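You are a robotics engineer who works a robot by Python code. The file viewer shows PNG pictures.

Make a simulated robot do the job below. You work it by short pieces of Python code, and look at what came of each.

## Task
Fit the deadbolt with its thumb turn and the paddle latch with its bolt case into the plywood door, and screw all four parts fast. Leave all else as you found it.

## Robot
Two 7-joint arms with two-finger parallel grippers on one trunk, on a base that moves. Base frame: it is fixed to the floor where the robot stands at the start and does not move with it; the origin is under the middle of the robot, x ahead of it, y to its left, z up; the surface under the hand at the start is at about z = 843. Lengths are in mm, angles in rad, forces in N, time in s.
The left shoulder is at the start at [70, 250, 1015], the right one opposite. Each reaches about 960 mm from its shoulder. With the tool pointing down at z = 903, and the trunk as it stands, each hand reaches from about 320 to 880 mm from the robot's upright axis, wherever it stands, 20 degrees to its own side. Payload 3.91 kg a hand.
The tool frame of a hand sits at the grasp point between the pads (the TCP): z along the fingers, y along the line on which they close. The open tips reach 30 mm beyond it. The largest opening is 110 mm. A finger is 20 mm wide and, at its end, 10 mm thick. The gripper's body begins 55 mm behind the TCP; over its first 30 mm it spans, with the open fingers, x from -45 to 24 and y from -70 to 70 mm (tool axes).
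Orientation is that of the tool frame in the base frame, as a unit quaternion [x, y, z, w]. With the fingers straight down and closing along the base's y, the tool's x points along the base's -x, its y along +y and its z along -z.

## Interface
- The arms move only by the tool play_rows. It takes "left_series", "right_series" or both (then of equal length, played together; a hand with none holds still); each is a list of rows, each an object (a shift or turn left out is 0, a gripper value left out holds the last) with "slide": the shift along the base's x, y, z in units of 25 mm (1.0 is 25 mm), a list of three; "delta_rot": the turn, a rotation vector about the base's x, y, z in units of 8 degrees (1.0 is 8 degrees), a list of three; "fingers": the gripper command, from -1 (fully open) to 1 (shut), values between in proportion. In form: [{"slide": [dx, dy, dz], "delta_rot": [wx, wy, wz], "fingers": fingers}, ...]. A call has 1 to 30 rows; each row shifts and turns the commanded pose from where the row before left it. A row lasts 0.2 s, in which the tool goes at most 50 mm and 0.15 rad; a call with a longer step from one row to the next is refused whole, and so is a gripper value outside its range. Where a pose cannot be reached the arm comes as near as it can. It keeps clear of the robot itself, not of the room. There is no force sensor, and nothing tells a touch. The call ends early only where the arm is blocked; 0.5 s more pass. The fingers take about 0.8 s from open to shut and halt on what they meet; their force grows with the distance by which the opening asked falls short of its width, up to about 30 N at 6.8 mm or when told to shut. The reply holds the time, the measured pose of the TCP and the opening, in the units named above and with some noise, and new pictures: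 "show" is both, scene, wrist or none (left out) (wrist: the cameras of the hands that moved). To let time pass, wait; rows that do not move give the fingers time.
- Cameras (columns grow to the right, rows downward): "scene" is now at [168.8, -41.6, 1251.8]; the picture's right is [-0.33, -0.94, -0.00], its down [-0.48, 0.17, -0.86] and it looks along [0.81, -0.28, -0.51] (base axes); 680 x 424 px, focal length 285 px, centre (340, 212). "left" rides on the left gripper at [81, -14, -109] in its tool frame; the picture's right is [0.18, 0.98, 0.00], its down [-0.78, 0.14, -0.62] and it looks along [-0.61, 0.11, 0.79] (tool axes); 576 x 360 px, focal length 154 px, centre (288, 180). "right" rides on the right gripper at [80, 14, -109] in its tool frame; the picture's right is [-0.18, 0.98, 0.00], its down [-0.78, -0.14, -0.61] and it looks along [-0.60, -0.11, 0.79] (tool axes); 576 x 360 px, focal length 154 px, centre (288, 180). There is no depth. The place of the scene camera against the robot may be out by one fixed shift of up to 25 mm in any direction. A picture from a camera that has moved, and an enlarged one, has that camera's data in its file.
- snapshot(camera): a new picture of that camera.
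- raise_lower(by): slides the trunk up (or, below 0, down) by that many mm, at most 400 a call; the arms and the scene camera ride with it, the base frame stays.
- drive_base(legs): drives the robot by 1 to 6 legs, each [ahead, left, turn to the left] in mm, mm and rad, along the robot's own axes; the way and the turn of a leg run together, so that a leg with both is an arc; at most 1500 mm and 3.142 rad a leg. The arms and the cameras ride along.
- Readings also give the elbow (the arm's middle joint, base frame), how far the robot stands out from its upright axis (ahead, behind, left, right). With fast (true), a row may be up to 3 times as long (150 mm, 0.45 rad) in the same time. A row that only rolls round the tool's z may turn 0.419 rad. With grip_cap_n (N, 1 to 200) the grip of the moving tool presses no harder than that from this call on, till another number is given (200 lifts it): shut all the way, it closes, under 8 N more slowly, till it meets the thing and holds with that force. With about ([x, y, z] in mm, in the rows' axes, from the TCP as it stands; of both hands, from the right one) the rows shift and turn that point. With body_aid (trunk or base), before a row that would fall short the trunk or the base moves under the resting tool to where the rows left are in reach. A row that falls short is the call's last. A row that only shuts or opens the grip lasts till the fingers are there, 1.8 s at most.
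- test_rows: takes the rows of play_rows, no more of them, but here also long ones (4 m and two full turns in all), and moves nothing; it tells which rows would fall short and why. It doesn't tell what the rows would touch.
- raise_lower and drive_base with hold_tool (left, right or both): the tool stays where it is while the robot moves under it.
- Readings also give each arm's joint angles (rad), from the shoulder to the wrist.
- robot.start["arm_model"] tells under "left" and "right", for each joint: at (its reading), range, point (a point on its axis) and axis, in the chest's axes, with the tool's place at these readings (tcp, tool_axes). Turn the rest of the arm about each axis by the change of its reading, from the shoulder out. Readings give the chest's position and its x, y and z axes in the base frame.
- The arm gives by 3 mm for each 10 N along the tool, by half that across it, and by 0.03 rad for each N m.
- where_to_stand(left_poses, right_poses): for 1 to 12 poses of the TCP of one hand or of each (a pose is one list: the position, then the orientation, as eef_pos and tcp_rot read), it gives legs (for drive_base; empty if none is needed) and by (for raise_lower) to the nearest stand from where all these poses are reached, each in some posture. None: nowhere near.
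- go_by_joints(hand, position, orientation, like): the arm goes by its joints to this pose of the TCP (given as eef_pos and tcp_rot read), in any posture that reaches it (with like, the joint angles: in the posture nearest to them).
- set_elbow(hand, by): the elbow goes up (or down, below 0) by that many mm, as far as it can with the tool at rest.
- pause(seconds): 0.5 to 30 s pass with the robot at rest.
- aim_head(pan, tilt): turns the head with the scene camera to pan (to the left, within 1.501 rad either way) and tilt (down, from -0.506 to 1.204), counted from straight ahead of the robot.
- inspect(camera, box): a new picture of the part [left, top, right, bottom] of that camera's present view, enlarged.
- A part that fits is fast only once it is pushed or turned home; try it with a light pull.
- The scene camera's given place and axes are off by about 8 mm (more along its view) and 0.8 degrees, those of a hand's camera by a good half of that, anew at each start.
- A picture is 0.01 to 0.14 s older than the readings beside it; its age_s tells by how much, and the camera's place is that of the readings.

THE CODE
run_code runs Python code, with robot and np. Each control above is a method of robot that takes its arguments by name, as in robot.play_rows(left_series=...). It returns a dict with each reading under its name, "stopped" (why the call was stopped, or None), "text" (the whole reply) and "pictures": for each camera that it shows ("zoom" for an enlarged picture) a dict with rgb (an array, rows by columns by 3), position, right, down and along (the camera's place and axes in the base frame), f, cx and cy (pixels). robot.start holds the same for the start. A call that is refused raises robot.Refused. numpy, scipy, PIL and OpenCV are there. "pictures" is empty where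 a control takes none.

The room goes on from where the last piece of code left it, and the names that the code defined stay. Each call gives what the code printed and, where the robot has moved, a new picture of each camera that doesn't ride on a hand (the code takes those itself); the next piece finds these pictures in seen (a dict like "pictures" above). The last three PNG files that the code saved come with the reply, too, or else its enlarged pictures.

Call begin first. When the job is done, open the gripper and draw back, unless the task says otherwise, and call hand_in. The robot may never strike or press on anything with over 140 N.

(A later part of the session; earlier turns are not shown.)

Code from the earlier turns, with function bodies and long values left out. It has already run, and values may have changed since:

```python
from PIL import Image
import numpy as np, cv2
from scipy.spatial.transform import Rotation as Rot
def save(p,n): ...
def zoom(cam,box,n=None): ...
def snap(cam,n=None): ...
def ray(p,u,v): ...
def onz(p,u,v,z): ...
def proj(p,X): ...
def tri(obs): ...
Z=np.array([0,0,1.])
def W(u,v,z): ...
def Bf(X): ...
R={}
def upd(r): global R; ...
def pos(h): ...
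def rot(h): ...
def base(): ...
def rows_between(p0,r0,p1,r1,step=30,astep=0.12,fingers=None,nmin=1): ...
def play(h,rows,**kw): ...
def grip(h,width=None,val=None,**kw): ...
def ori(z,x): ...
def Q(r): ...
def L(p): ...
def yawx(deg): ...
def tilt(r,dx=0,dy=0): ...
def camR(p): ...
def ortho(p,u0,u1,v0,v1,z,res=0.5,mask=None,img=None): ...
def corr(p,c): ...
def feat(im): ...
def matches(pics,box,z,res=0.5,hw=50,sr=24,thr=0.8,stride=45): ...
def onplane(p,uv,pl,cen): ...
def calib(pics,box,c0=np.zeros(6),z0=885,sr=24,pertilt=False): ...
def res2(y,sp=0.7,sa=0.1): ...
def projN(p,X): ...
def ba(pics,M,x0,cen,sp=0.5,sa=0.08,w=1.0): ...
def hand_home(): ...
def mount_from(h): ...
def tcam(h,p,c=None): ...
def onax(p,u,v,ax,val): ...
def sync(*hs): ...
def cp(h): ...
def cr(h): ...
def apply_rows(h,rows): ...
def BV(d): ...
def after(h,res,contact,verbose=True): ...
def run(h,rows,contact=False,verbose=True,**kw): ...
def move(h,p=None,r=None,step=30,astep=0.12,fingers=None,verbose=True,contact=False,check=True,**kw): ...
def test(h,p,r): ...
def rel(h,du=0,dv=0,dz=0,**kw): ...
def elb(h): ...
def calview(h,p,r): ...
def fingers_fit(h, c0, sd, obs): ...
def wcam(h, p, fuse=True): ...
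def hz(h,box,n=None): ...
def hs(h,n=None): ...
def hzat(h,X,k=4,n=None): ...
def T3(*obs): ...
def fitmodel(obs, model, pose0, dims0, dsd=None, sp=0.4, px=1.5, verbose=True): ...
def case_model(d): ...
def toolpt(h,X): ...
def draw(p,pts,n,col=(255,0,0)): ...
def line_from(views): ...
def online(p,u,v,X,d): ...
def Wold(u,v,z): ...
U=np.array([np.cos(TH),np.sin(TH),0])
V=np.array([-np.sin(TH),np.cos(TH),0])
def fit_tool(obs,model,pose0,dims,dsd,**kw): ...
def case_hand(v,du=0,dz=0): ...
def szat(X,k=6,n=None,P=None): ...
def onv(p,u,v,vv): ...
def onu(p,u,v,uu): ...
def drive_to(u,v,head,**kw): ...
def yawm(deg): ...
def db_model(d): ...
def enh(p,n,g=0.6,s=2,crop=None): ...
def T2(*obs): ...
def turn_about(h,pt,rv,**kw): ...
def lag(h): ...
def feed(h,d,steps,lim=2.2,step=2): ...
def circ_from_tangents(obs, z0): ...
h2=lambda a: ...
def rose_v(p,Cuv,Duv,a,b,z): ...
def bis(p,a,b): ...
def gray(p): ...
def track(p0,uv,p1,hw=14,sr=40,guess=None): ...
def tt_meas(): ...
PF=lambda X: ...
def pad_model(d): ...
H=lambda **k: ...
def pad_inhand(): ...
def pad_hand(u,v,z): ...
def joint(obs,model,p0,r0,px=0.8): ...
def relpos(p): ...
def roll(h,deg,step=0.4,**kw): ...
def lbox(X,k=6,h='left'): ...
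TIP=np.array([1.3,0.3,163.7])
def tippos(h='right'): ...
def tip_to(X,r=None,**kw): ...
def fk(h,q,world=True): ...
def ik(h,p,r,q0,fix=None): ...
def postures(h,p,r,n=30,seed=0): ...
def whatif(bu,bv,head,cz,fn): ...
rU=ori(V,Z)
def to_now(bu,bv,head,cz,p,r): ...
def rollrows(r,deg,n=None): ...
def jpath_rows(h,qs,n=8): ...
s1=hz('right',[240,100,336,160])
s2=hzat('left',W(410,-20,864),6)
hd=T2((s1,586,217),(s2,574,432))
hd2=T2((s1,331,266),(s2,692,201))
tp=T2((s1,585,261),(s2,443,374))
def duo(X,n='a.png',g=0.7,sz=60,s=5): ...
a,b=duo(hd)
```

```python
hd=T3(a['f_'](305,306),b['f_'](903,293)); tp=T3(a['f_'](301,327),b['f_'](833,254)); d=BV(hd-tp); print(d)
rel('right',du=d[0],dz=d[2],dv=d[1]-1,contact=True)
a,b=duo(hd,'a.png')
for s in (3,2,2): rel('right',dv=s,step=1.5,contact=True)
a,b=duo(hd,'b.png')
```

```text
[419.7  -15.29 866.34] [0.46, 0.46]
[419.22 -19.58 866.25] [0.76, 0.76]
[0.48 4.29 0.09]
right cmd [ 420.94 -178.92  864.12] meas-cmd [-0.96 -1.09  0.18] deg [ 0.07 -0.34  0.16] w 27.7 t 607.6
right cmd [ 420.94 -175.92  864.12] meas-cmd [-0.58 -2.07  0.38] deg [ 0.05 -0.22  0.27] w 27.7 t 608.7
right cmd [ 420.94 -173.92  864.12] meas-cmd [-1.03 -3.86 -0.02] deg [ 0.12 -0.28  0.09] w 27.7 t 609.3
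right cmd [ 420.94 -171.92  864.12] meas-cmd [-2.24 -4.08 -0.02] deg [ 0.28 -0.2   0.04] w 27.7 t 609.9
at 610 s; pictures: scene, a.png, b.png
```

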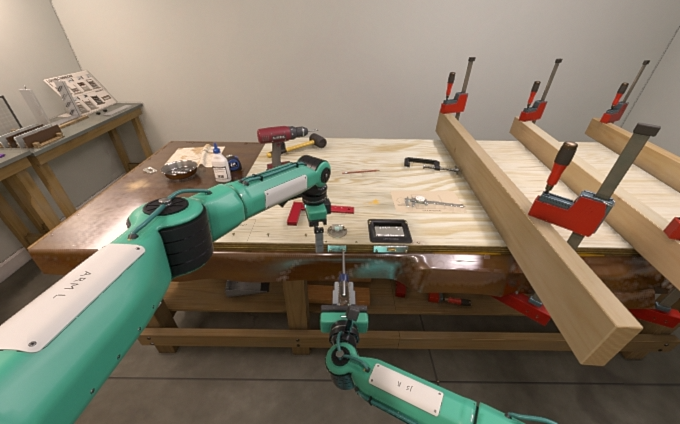

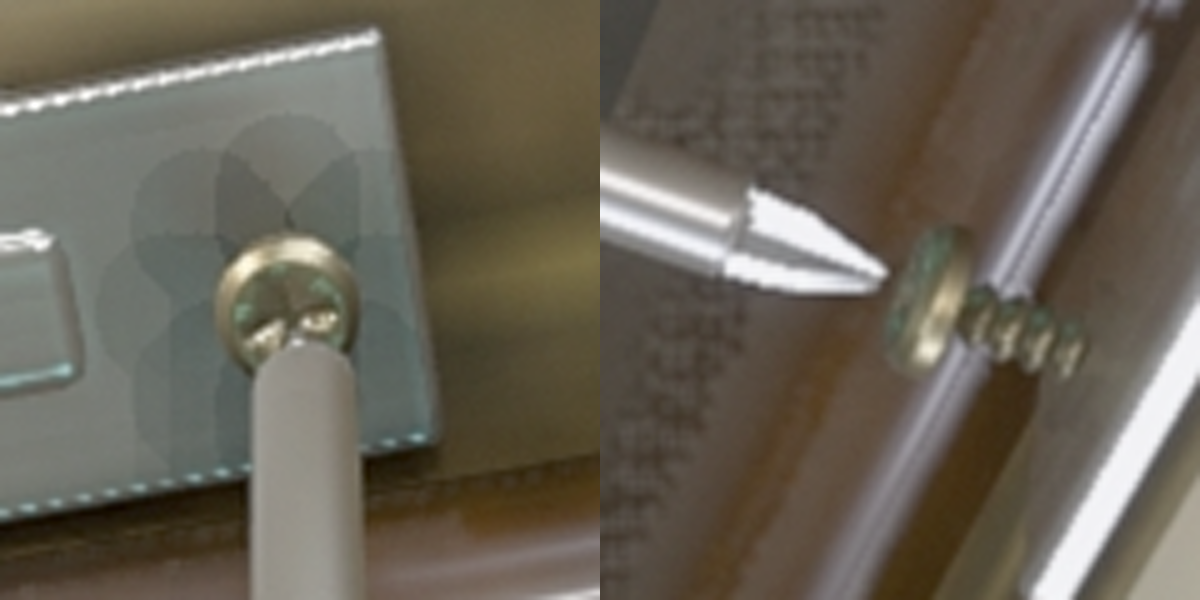

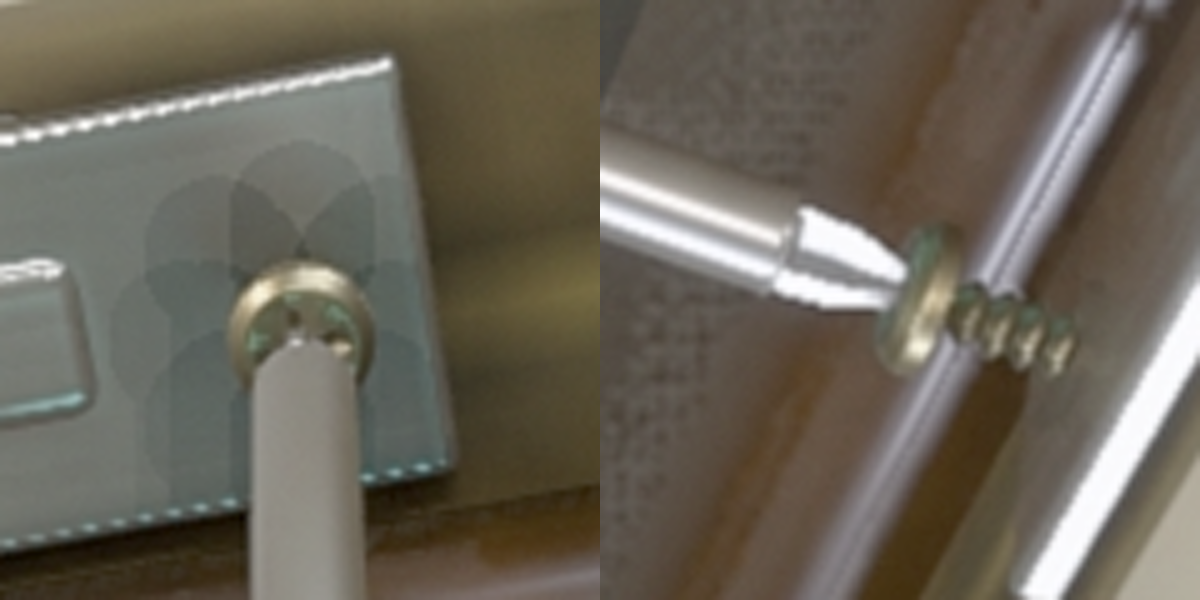

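```python
def twist(deg,feedmm=0,step=8.3,verbose=True):
    h='right'; n=int(np.ceil(abs(deg)/step)); p,r=cp(h),cr(h); z=r.apply([0,0,1]); t0=p+r.apply(TIP); rows=[]
    for i in range(1,n+1):
        r1=Rot.from_rotvec(z*np.radians(deg*i/n))*r; p1=t0+z*feedmm*i/n-r1.apply(TIP)
        rows.append({'slide':L((p1-p)/25),'delta_rot':L(z*deg/n/8)}); p=p1
    return run(h,rows,contact=True,verbose=verbose)
twist(45,0.2); a,b=duo(hd,'a.png')
twist(45,0.3); a,b=duo(hd,'b.png'); elb('right')
```

```text
right cmd [ 420.11 -171.72  864.71] meas-cmd [-2.72 -4.36 -0.81] deg [ 0.19 -0.1  -0.12] w 27.7 t 611.5
right cmd [ 419.94 -171.42  865.72] meas-cmd [-2.05 -4.14 -0.12] deg [ 0.15 -0.17 -0.15] w 27.7 t 613.0
right joints [0.527, 0.061, -1.117, 1.309, -1.129, -0.878, 0.075] elbow [ 693.46 -614.35  905.4 ]
at 613 s; pictures: scene, a.png, b.png
```

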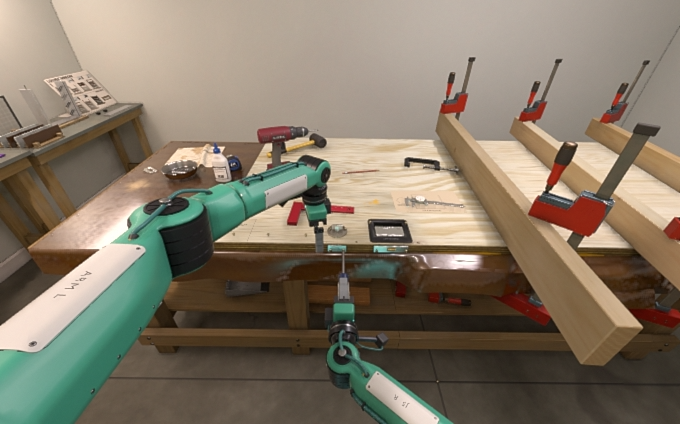

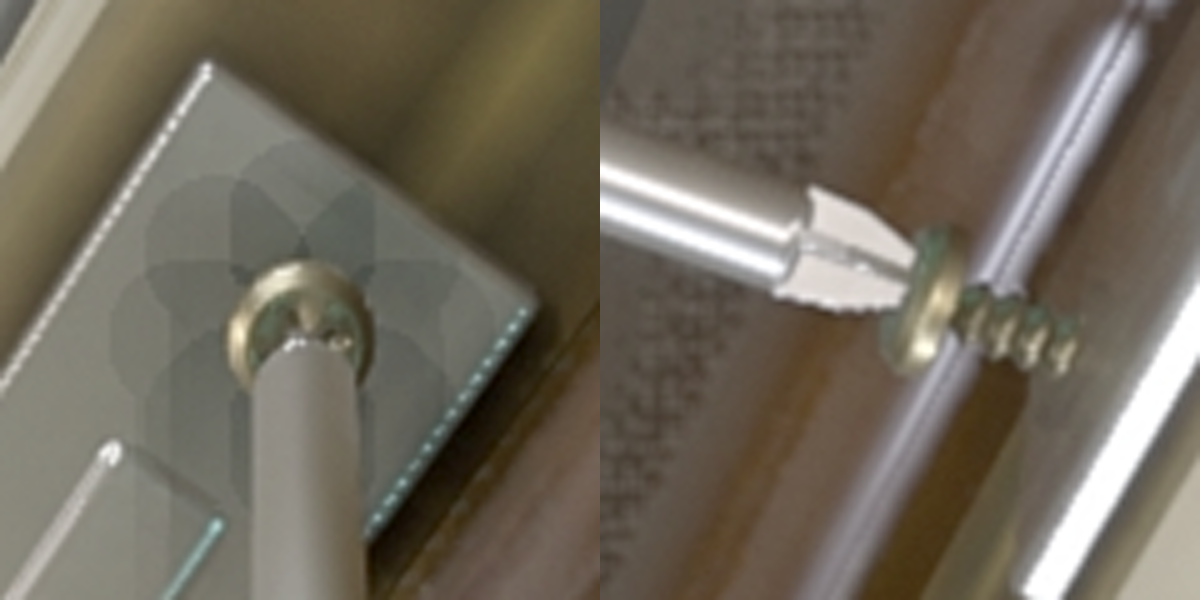

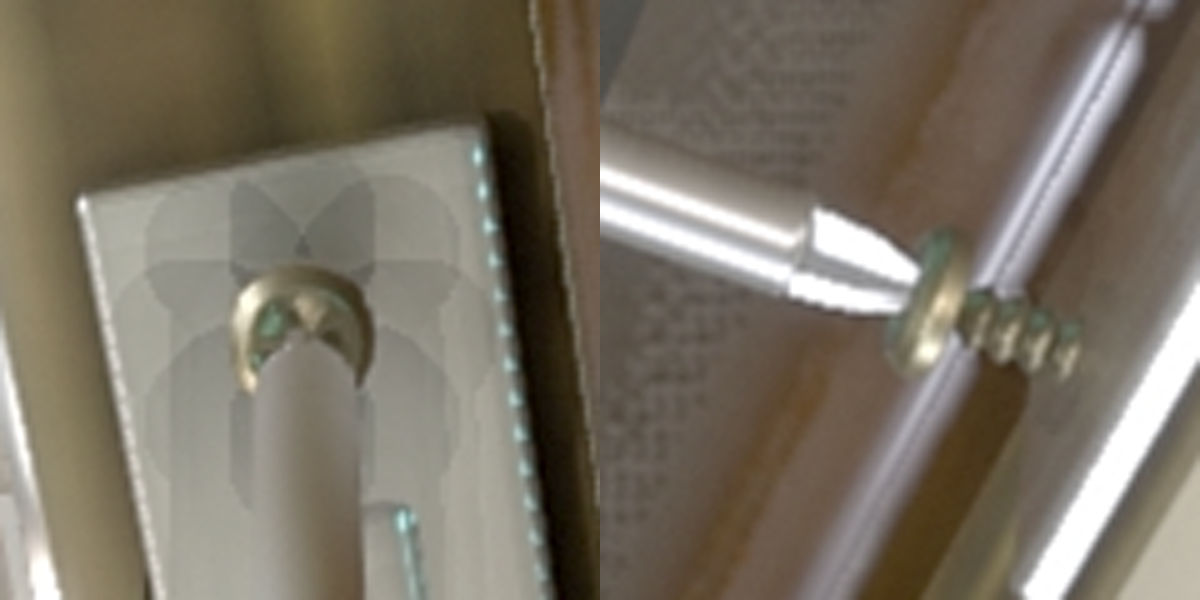

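```python
twist(110,0.55); a,b=duo(hd,'a.png'); elb('right')
rel('right',dv=-9,step=3,contact=True)
twist(-270); elb('right')
a,b=duo(hd,'b.png')
```

```text
right cmd [ 421.97 -170.88  866.54] meas-cmd [-0.54 -3.51  1.66] deg [-0.04 -0.26  0.15] w 27.7 t 616.2
right joints [0.358, -0.049, -0.826, 1.316, -1.312, -0.661, 1.874] elbow [ 647.06 -661.68  879.8 ]
right cmd [ 421.97 -179.88  866.54] meas-cmd [-0.78 -1.42 -0.24] deg [-0.39 -0.19  0.21] w 27.7 t 617.3
right cmd [ 422.36 -179.87  864.69] meas-cmd [-2.74 -0.33  2.01] deg [-0.07  0.05 -0.1 ] w 27.7 t 624.7
right joints [0.881, 0.141, -1.665, 1.335, -0.775, -1.208, -2.459] elbow [ 737.45 -521.49  991.7 ]
at 625 s; pictures: scene, a.png, b.png
```

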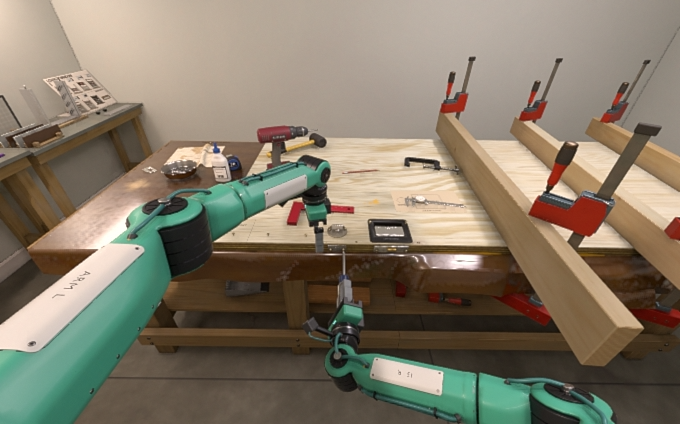

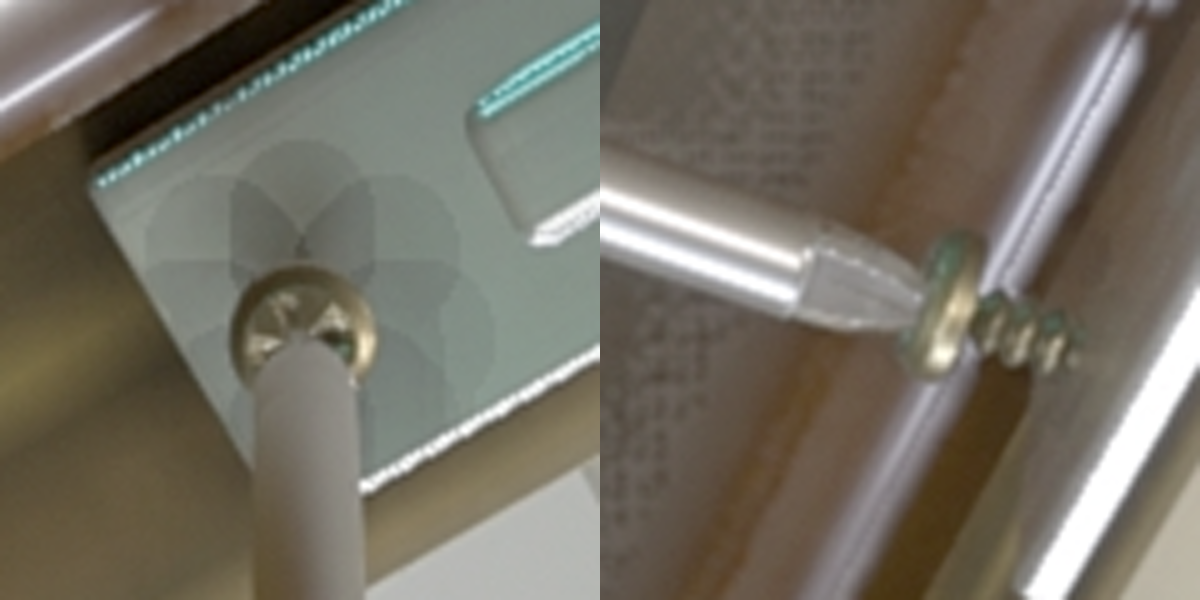

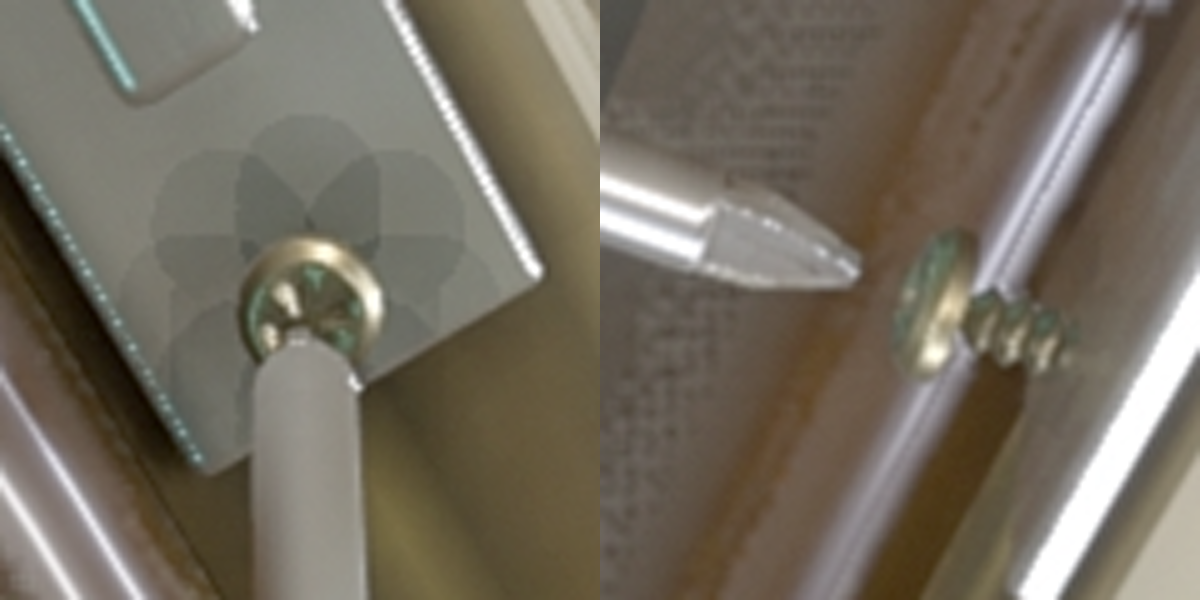

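```python
def status():
    z=cr('right').apply([0,0,1]); e=pos('right')-cp('right'); a=np.degrees((rot('right')*cr('right').inv()).as_rotvec())
    return 'push %.1f lat %.1f twistlag %.2f w %.1f j7 %.2f'%(-e@z,np.linalg.norm(e-z*(e@z)),-a@z,R['right_width'],R['right_joint angles'][6])
def axial(d,step=2.5): return move('right',cp('right')+cr('right').apply([0,0,d]),step=step,contact=True,verbose=False)
def small(X): return cv2.resize(duo(X,None,sz=45,s=4)[0]['im'],None,fx=0.75,fy=0.75,interpolation=cv2.INTER_AREA)
def cycles(X,n,deg=270,pitch=1.8,back=9,name='a.png'):
    rows=[]
    for i in range(n):
        axial(back); s0=status(); im=[small(X)]
        twist(deg,pitch*deg/360,verbose=False); print(i,s0,'|',status()); im.append(small(X))
        axial(-back,3); twist(-deg,verbose=False); im.append(small(X)); rows.append(np.hstack(im))
    Image.fromarray(np.vstack(rows)).save(name)
cycles(hd,3); elb('right')
```

```text
0 push 6.0 lat 2.7 twistlag -0.27 w 27.7 j7 -2.45 | push 4.8 lat 1.5 twistlag 0.00 w 27.7 j7 1.87
1 push 3.2 lat 3.1 twistlag -0.38 w 27.7 j7 -2.45 | push 5.1 lat 2.4 twistlag 0.59 w 27.7 j7 1.89
2 push 2.8 lat 0.3 twistlag -0.38 w 27.7 j7 -2.45 | push 4.3 lat 1.0 twistlag 0.40 w 27.7 j7 1.88
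right joints [0.874, 0.134, -1.646, 1.316, -0.784, -1.189, -2.463] elbow [ 737.97 -522.5   987.9 ]
at 677 s; pictures: scene, a.png
```

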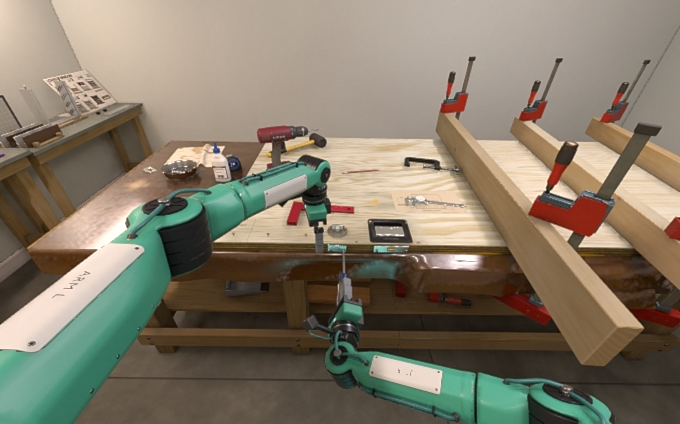

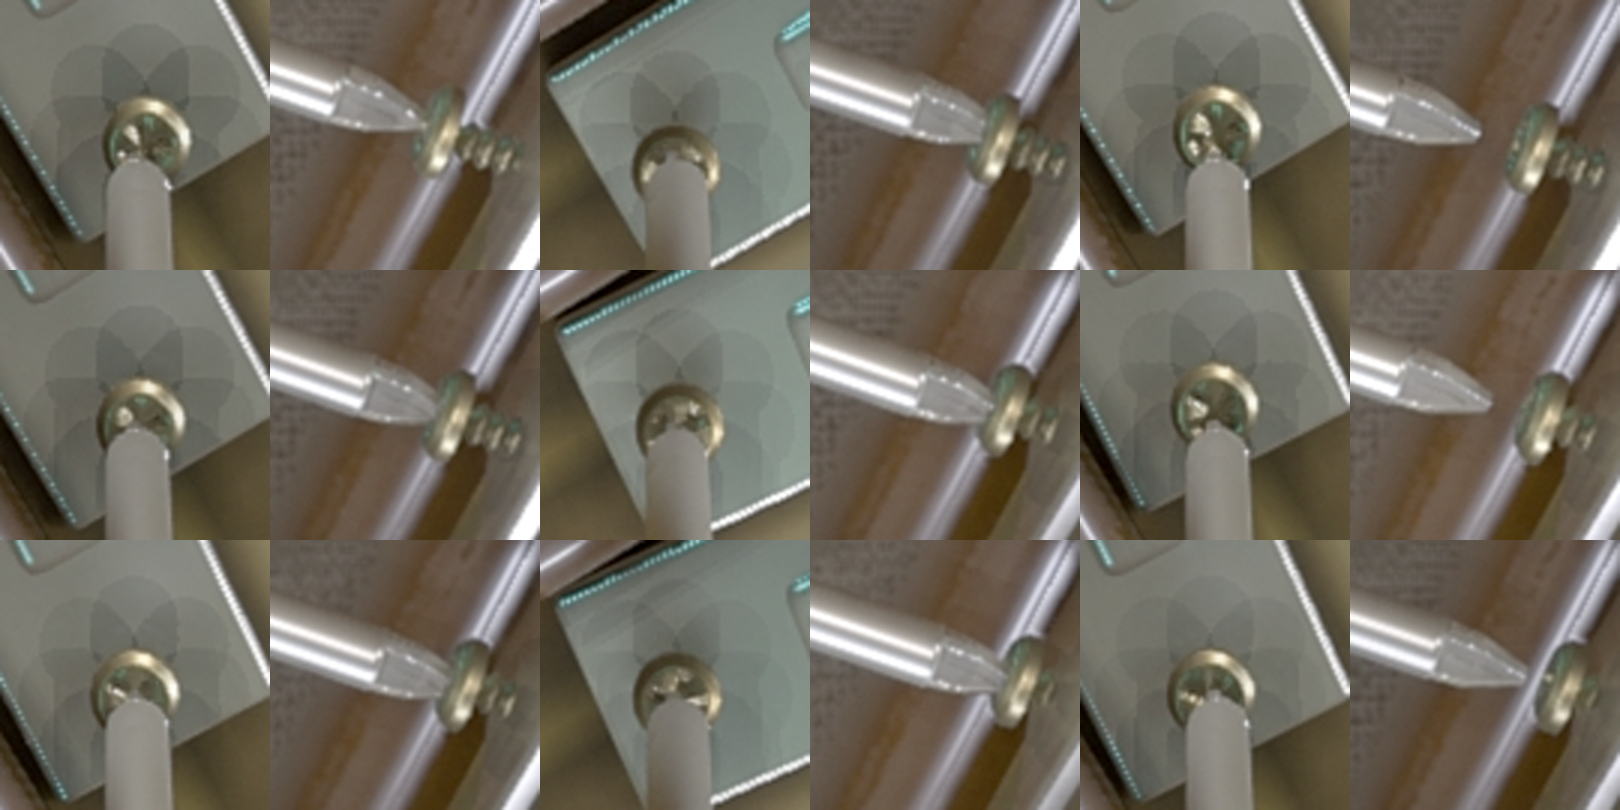

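```python
def finesteps(X,steps,pitch=1.8,name='a.png',lim=1.5):
    im=[small(X)]; tot=0
    for d in steps:
        twist(d,pitch*d/360,verbose=False); tot+=d; s=status(); print(tot,s); im.append(small(X))
        if float(s.split()[5])>lim or R['right_width']>28.6: break
    while len(im)%3: im.append(im[-1]*0)
    Image.fromarray(np.vstack([np.hstack(im[i:i+3]) for i in range(0,len(im),3)])).save(name); return tot
axial(9); print(status())
tot=finesteps(hd,[45]*6)
```

```text
push 4.2 lat 0.7 twistlag -0.35 w 27.7 j7 -2.45
45 push 3.7 lat 1.0 twistlag 0.49 w 27.7 j7 -1.77
90 push 3.4 lat 3.7 twistlag 0.46 w 27.7 j7 -1.06
135 push 4.2 lat 2.8 twistlag 0.38 w 27.7 j7 -0.34
180 push 4.6 lat 3.2 twistlag 0.35 w 27.7 j7 0.39
225 push 4.4 lat 1.0 twistlag 0.61 w 27.7 j7 1.12
270 push 4.4 lat 2.7 twistlag 0.33 w 27.7 j7 1.88
at 694 s; pictures: scene, a.png
```

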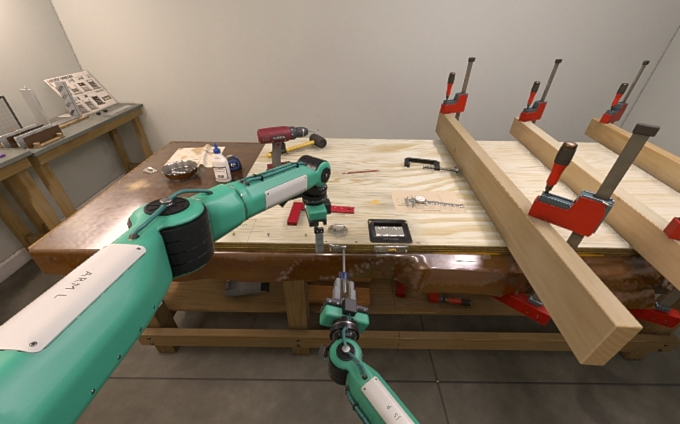

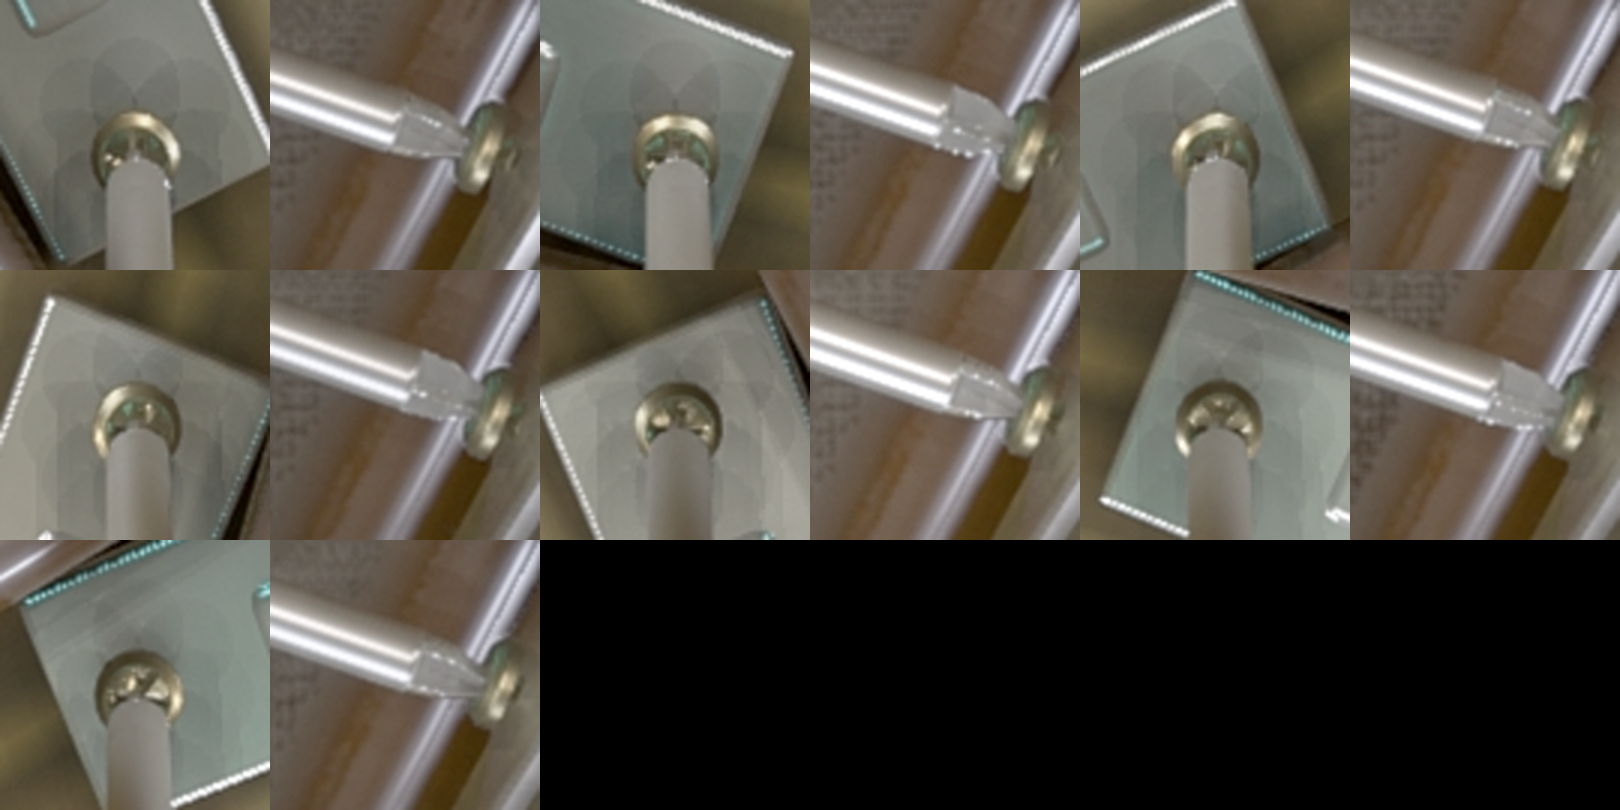

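```python
axial(-9,3); twist(-270,verbose=False)
move('left',W(325,-25,950),ori(-Z,yawm(-115))); elb('left')
s2=hzat('left',W(410,-8,866),6); enh(s2,'a.png',g=0.7); print(Bf(s2['position']))
a,b=duo(hd+V*6,'b.png')
```

```text
left cmd [325. -25. 950.] meas-cmd [ 1.4  -0.78  1.9 ] deg [-0.01 -0.11  0.07] w 110.1 t 704.5
left joints [1.428, 0.248, -1.559, 0.677, 1.501, -1.443, -1.429] elbow [ 138.98 -350.48 1190.5 ]
[ 247.05   -4.84 1056.25]
at 705 s; pictures: scene, a.png, b.png
```

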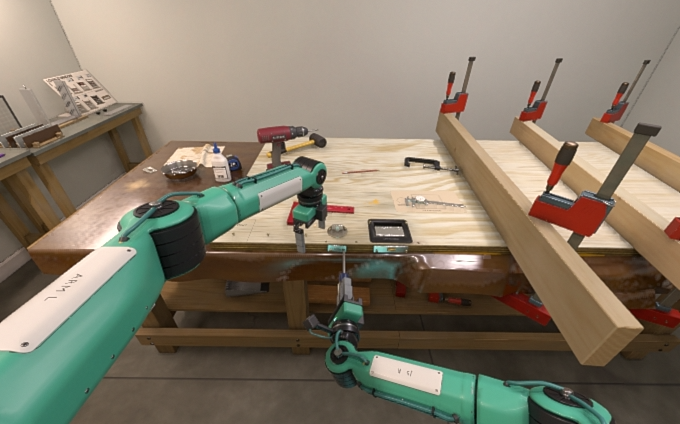

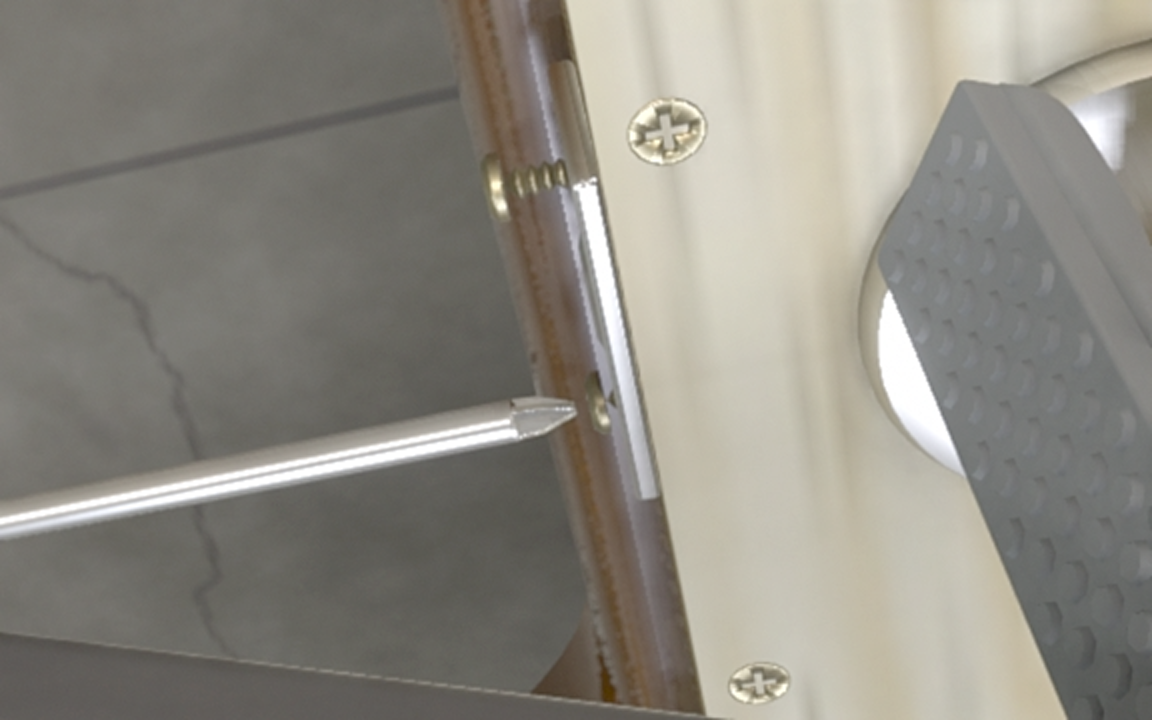

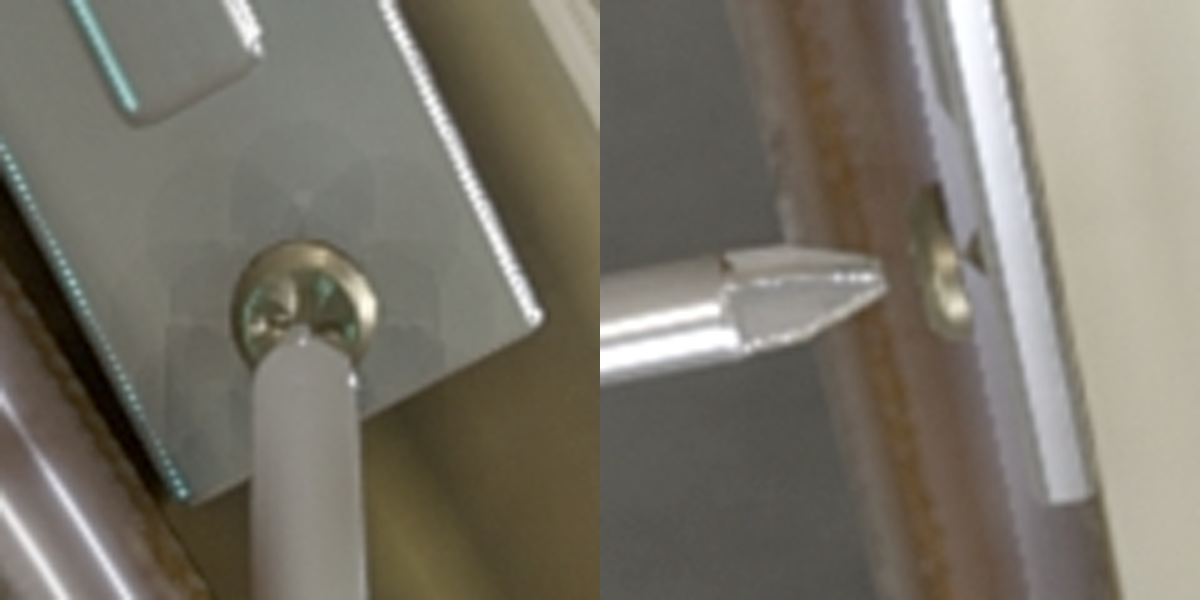

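```python
axial(9); print(status())
tot=finesteps(hd+V*7,[60,60,45,35,35,35])
```

```text
push 6.4 lat 1.7 twistlag -0.14 w 27.7 j7 -2.46
60 push 4.8 lat 2.0 twistlag 0.48 w 27.7 j7 -1.54
120 push 4.4 lat 2.3 twistlag 0.44 w 27.7 j7 -0.59
165 push 3.0 lat 2.0 twistlag 0.49 w 27.7 j7 0.14
200 push 2.9 lat 2.2 twistlag 0.48 w 27.7 j7 0.72
235 push 3.3 lat 2.2 twistlag 0.43 w 27.7 j7 1.28
270 push 4.4 lat 2.2 twistlag 0.44 w 27.7 j7 1.89
at 722 s; pictures: scene, a.png
```

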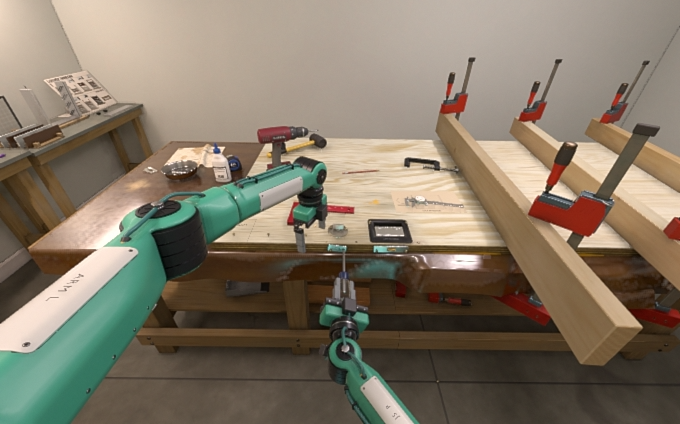

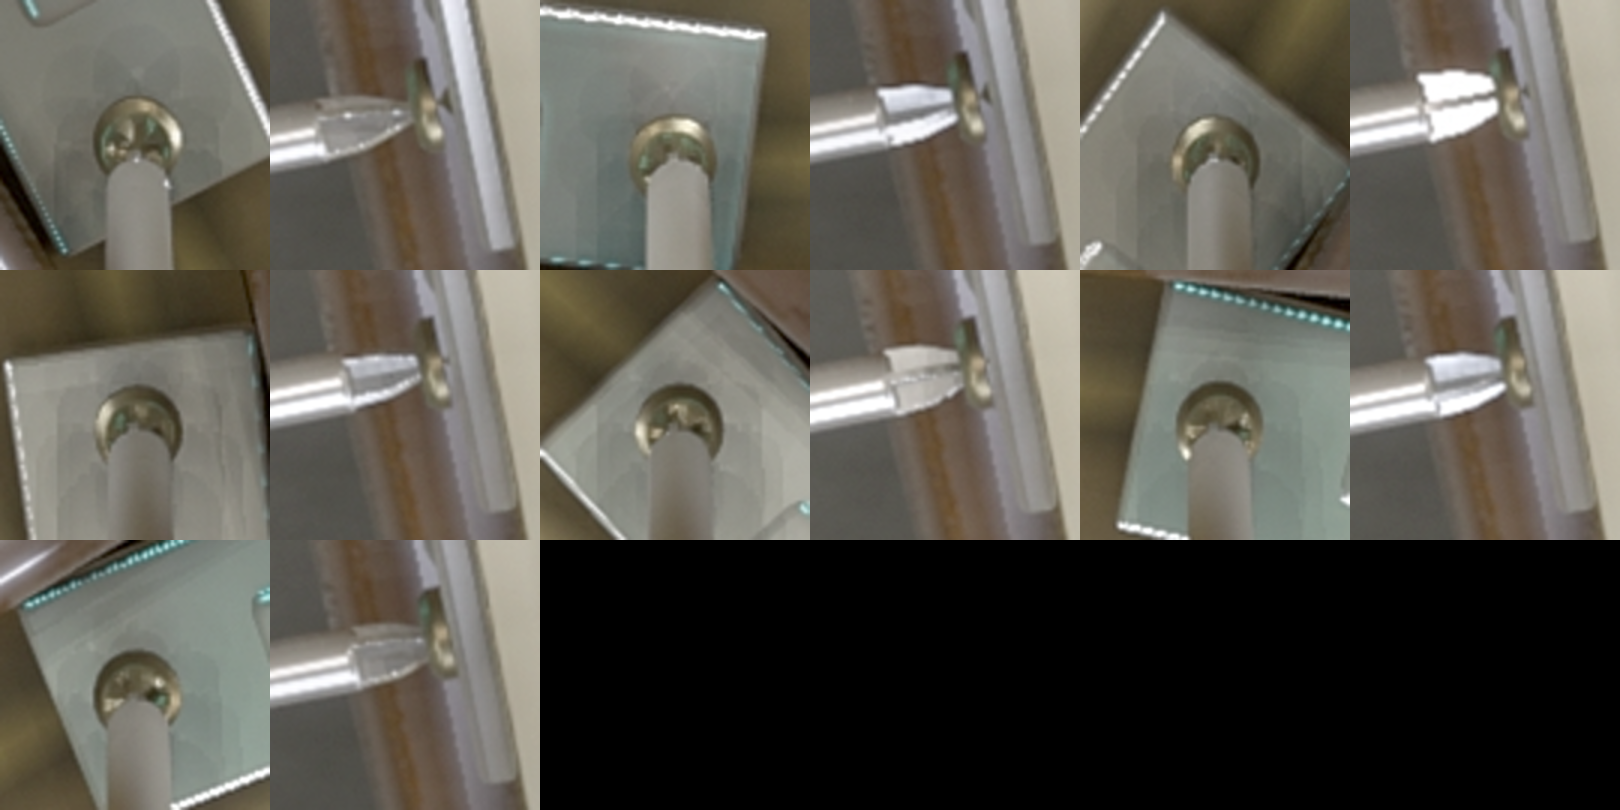

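```python
axial(-9,3); twist(-280,verbose=False); axial(9); print(status())
tot=finesteps(hd+V*8,[15]*8,pitch=0.9,lim=1.0)
```

```text
push 5.7 lat 1.3 twistlag -0.40 w 27.7 j7 -2.61
15 push 3.2 lat 1.4 twistlag -0.31 w 27.7 j7 -2.38
30 push 3.3 lat 1.6 twistlag 0.26 w 27.7 j7 -2.15
45 push 3.3 lat 1.3 twistlag 0.93 w 27.7 j7 -1.93
60 push 3.3 lat 2.8 twistlag 0.94 w 27.7 j7 -1.70
75 push 3.3 lat 2.7 twistlag 0.96 w 27.7 j7 -1.47
90 push 4.3 lat 3.0 twistlag 0.87 w 27.7 j7 -1.22
105 push 3.2 lat 2.5 twistlag 0.98 w 27.7 j7 -0.99
120 push 3.3 lat 2.5 twistlag 0.88 w 27.7 j7 -0.75
at 738 s; pictures: scene, a.png
```

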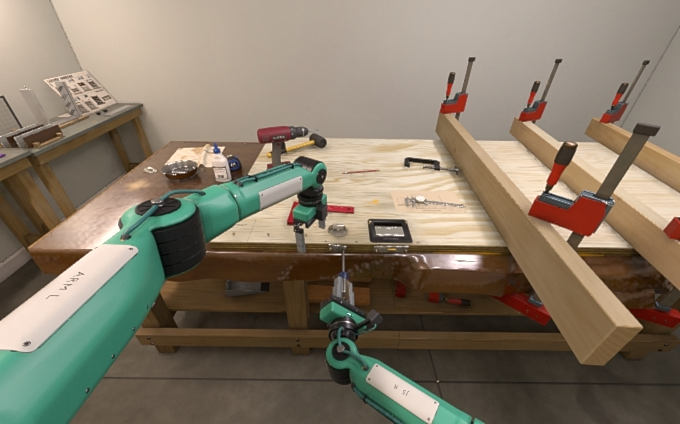

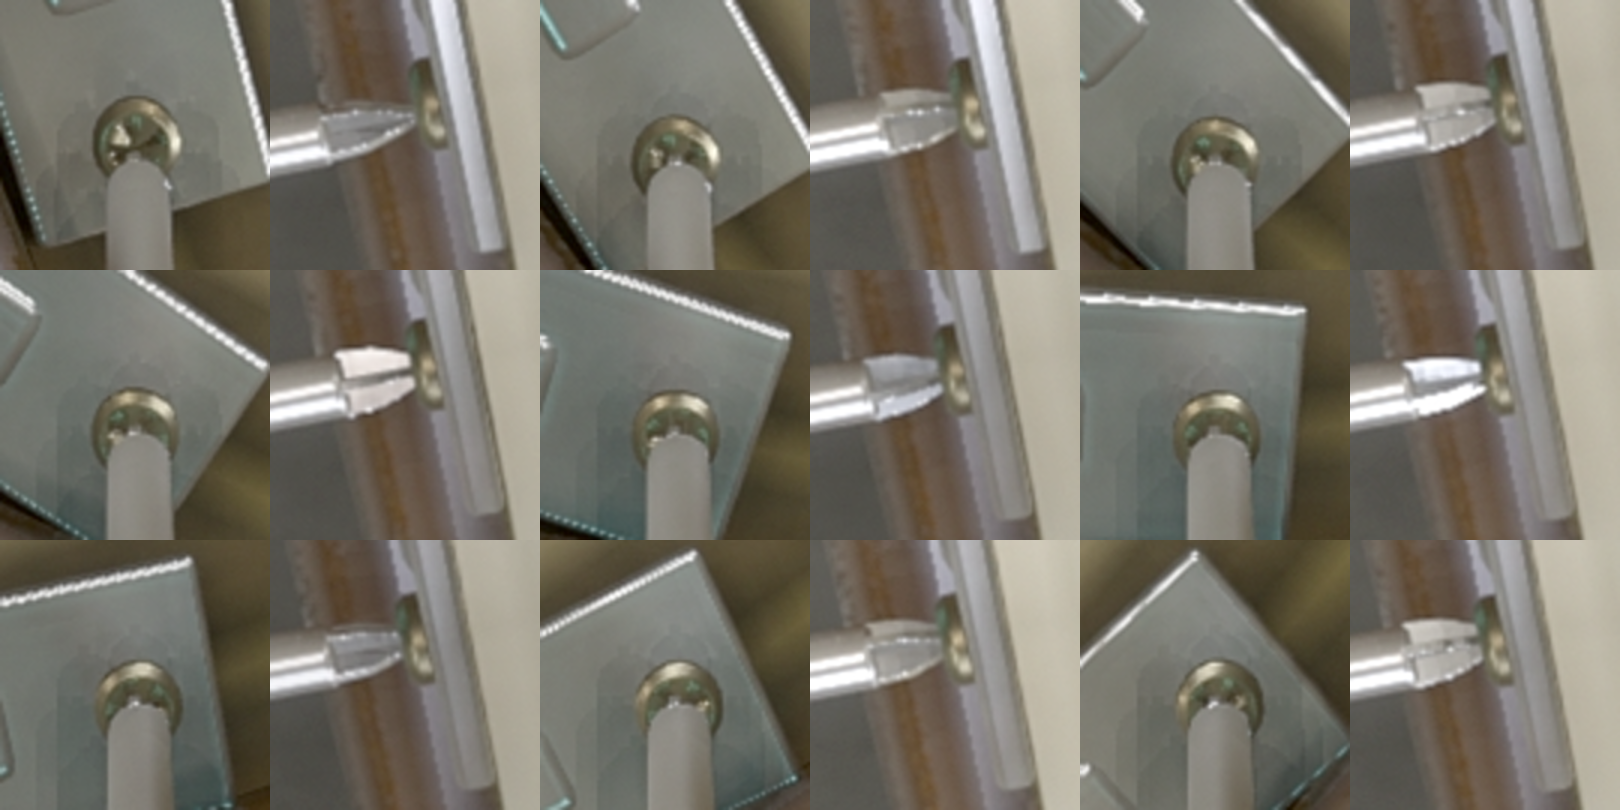

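```python
def face(n=None,s=10):
    a=hz('right',[240,100,336,160]); im=cv2.resize((255*(a['rgb'][85:145,262:322]/255.)**0.8).astype(np.uint8),None,fx=s,fy=s,interpolation=cv2.INTER_LANCZOS4)
    if n: Image.fromarray(im).save(n)
    return im
axial(-17,3); f1_=face()
axial(17,3); print(status()); twist(30,0,verbose=False); print(status())
axial(-17,3); twist(-30,verbose=False); f2_=face()
Image.fromarray(np.hstack([f1_,f2_])).save('a.png')
```

```text
push 3.5 lat 1.9 twistlag -0.41 w 27.7 j7 -0.73
push 3.4 lat 1.2 twistlag 0.63 w 27.7 j7 -0.27
at 744 s; pictures: scene, a.png
```

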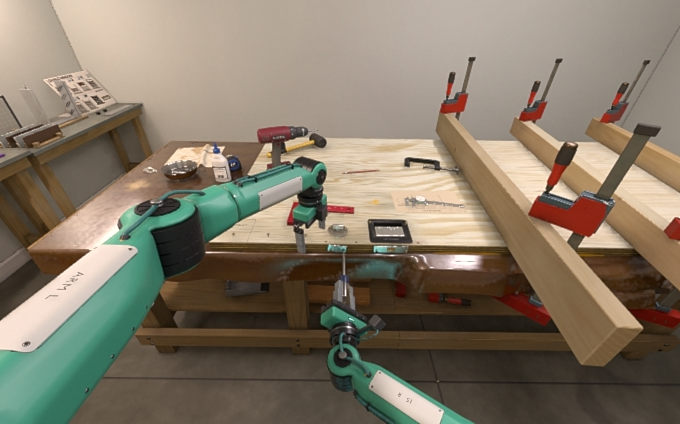

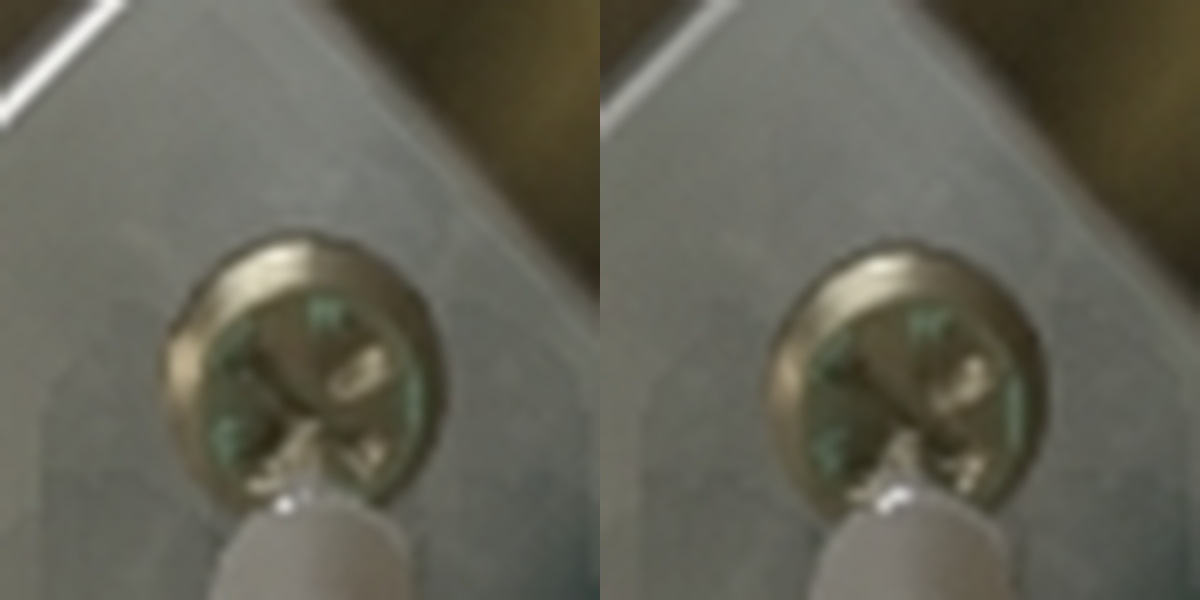

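```python
axial(20,3); print(status())
for d in (15,15,15):
    twist(d,0,verbose=False); print(status())
a,b=duo(hd+V*8,'b.png')
axial(-20,3); twist(-45,verbose=False); f3_=face()
Image.fromarray(np.hstack([f2_,f3_])).save('a.png')
```

```text
push 6.4 lat 2.4 twistlag -0.58 w 27.7 j7 -0.72
push 6.5 lat 2.0 twistlag -0.01 w 27.7 j7 -0.50
push 6.5 lat 2.0 twistlag 0.53 w 27.7 j7 -0.26
push 5.5 lat 2.1 twistlag 0.87 w 27.7 j7 -0.03
at 752 s; pictures: scene, b.png, a.png
```

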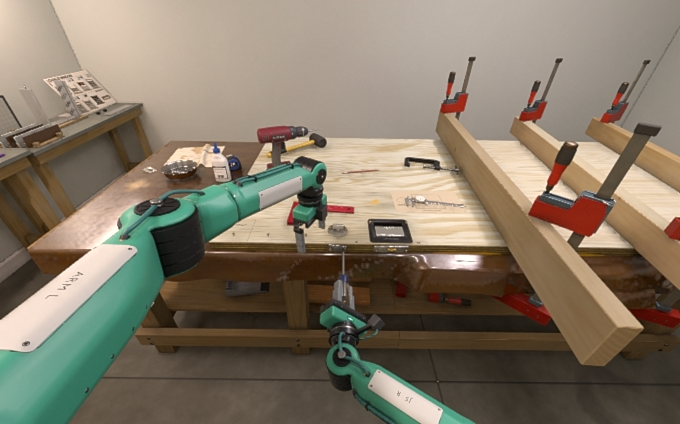

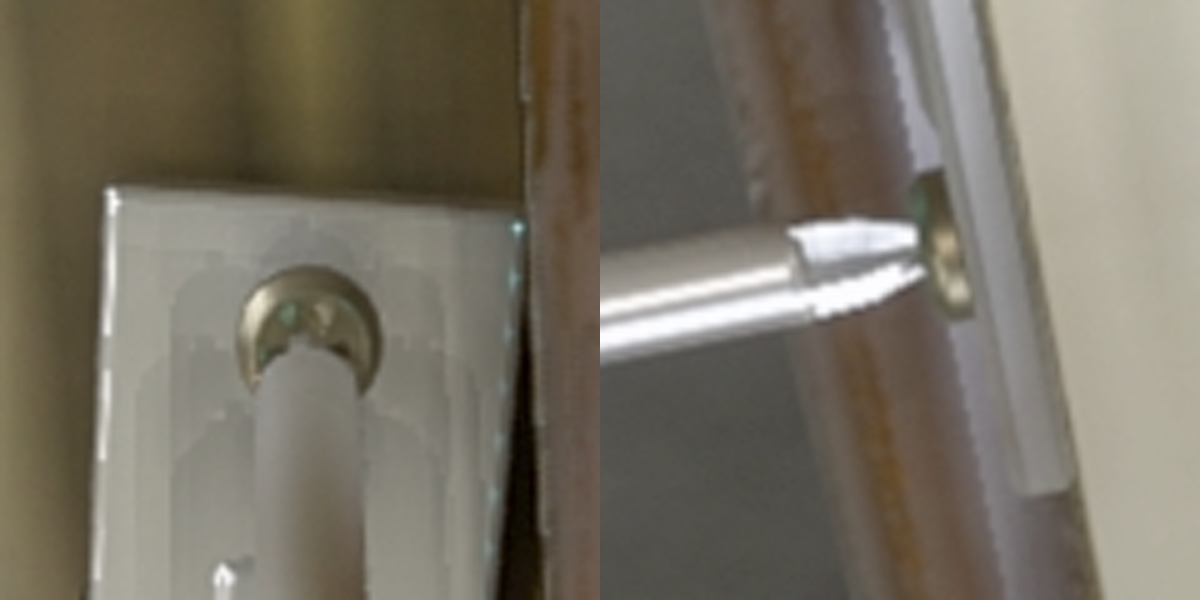

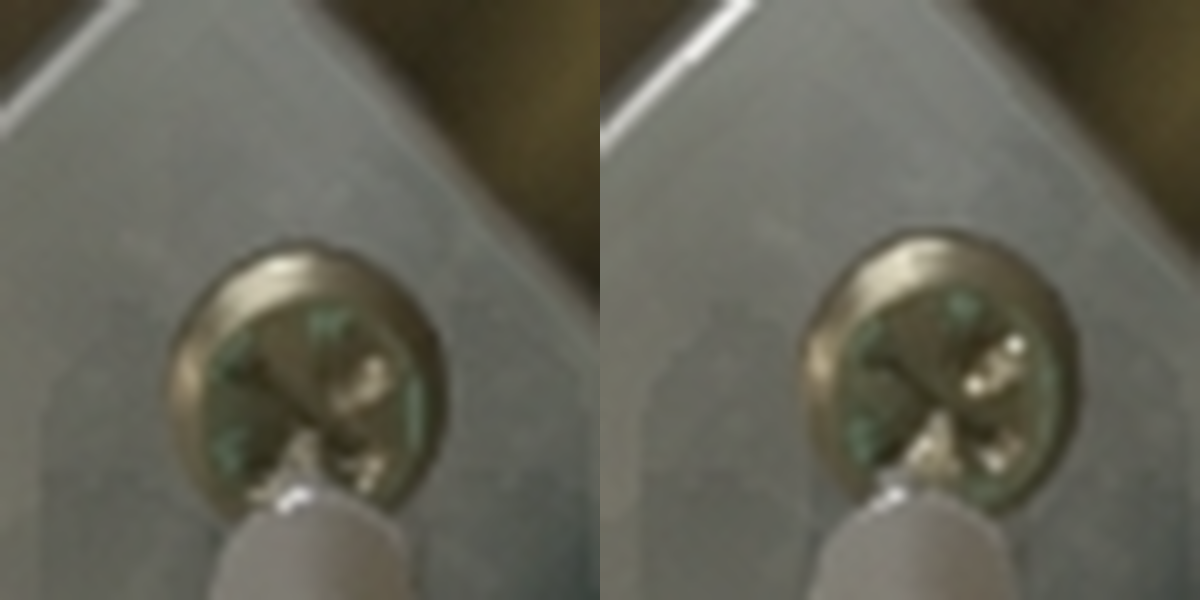

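```python
def roll_angle(ref):
    z=cr('right').apply([0,0,1]); return np.degrees((cr('right')*ref.inv()).as_rotvec()@z)
print(roll_angle(rU)); axial(-10,4)
twist(-80-roll_angle(rU),verbose=False); print(roll_angle(rU)); rS=cr('right')
off=tippos()-hd; print(BV(off))
X=hd2.copy()
tip_to(X+U*(off@U)+Z*off[2]-V*16,contact=True)
move('left',W(300,-25,950),ori(-Z,yawm(-115)))
tip_to(X+U*(off@U)+Z*off[2]-V*4,step=4,contact=True)
a,b=duo(X)
```

```text
39.946076295945325
-79.99999601981398
[  1.56 -11.83  -0.83]
right cmd [ 381.08 -195.5   865.21] meas-cmd [-0.5   1.39 -0.01] deg [-0.2   0.51 -0.19] w 27.7 t 757.5
left cmd [300. -25. 950.] meas-cmd [-0.45 -2.01 -0.8 ] deg [-0.01 -0.11  0.07] w 110.1 t 758.3
right cmd [ 381.08 -183.5   865.21] meas-cmd [-1.43  2.6   0.29] deg [-0.27  0.5  -0.01] w 27.7 t 759.3
at 759 s; pictures: scene, a.png
```

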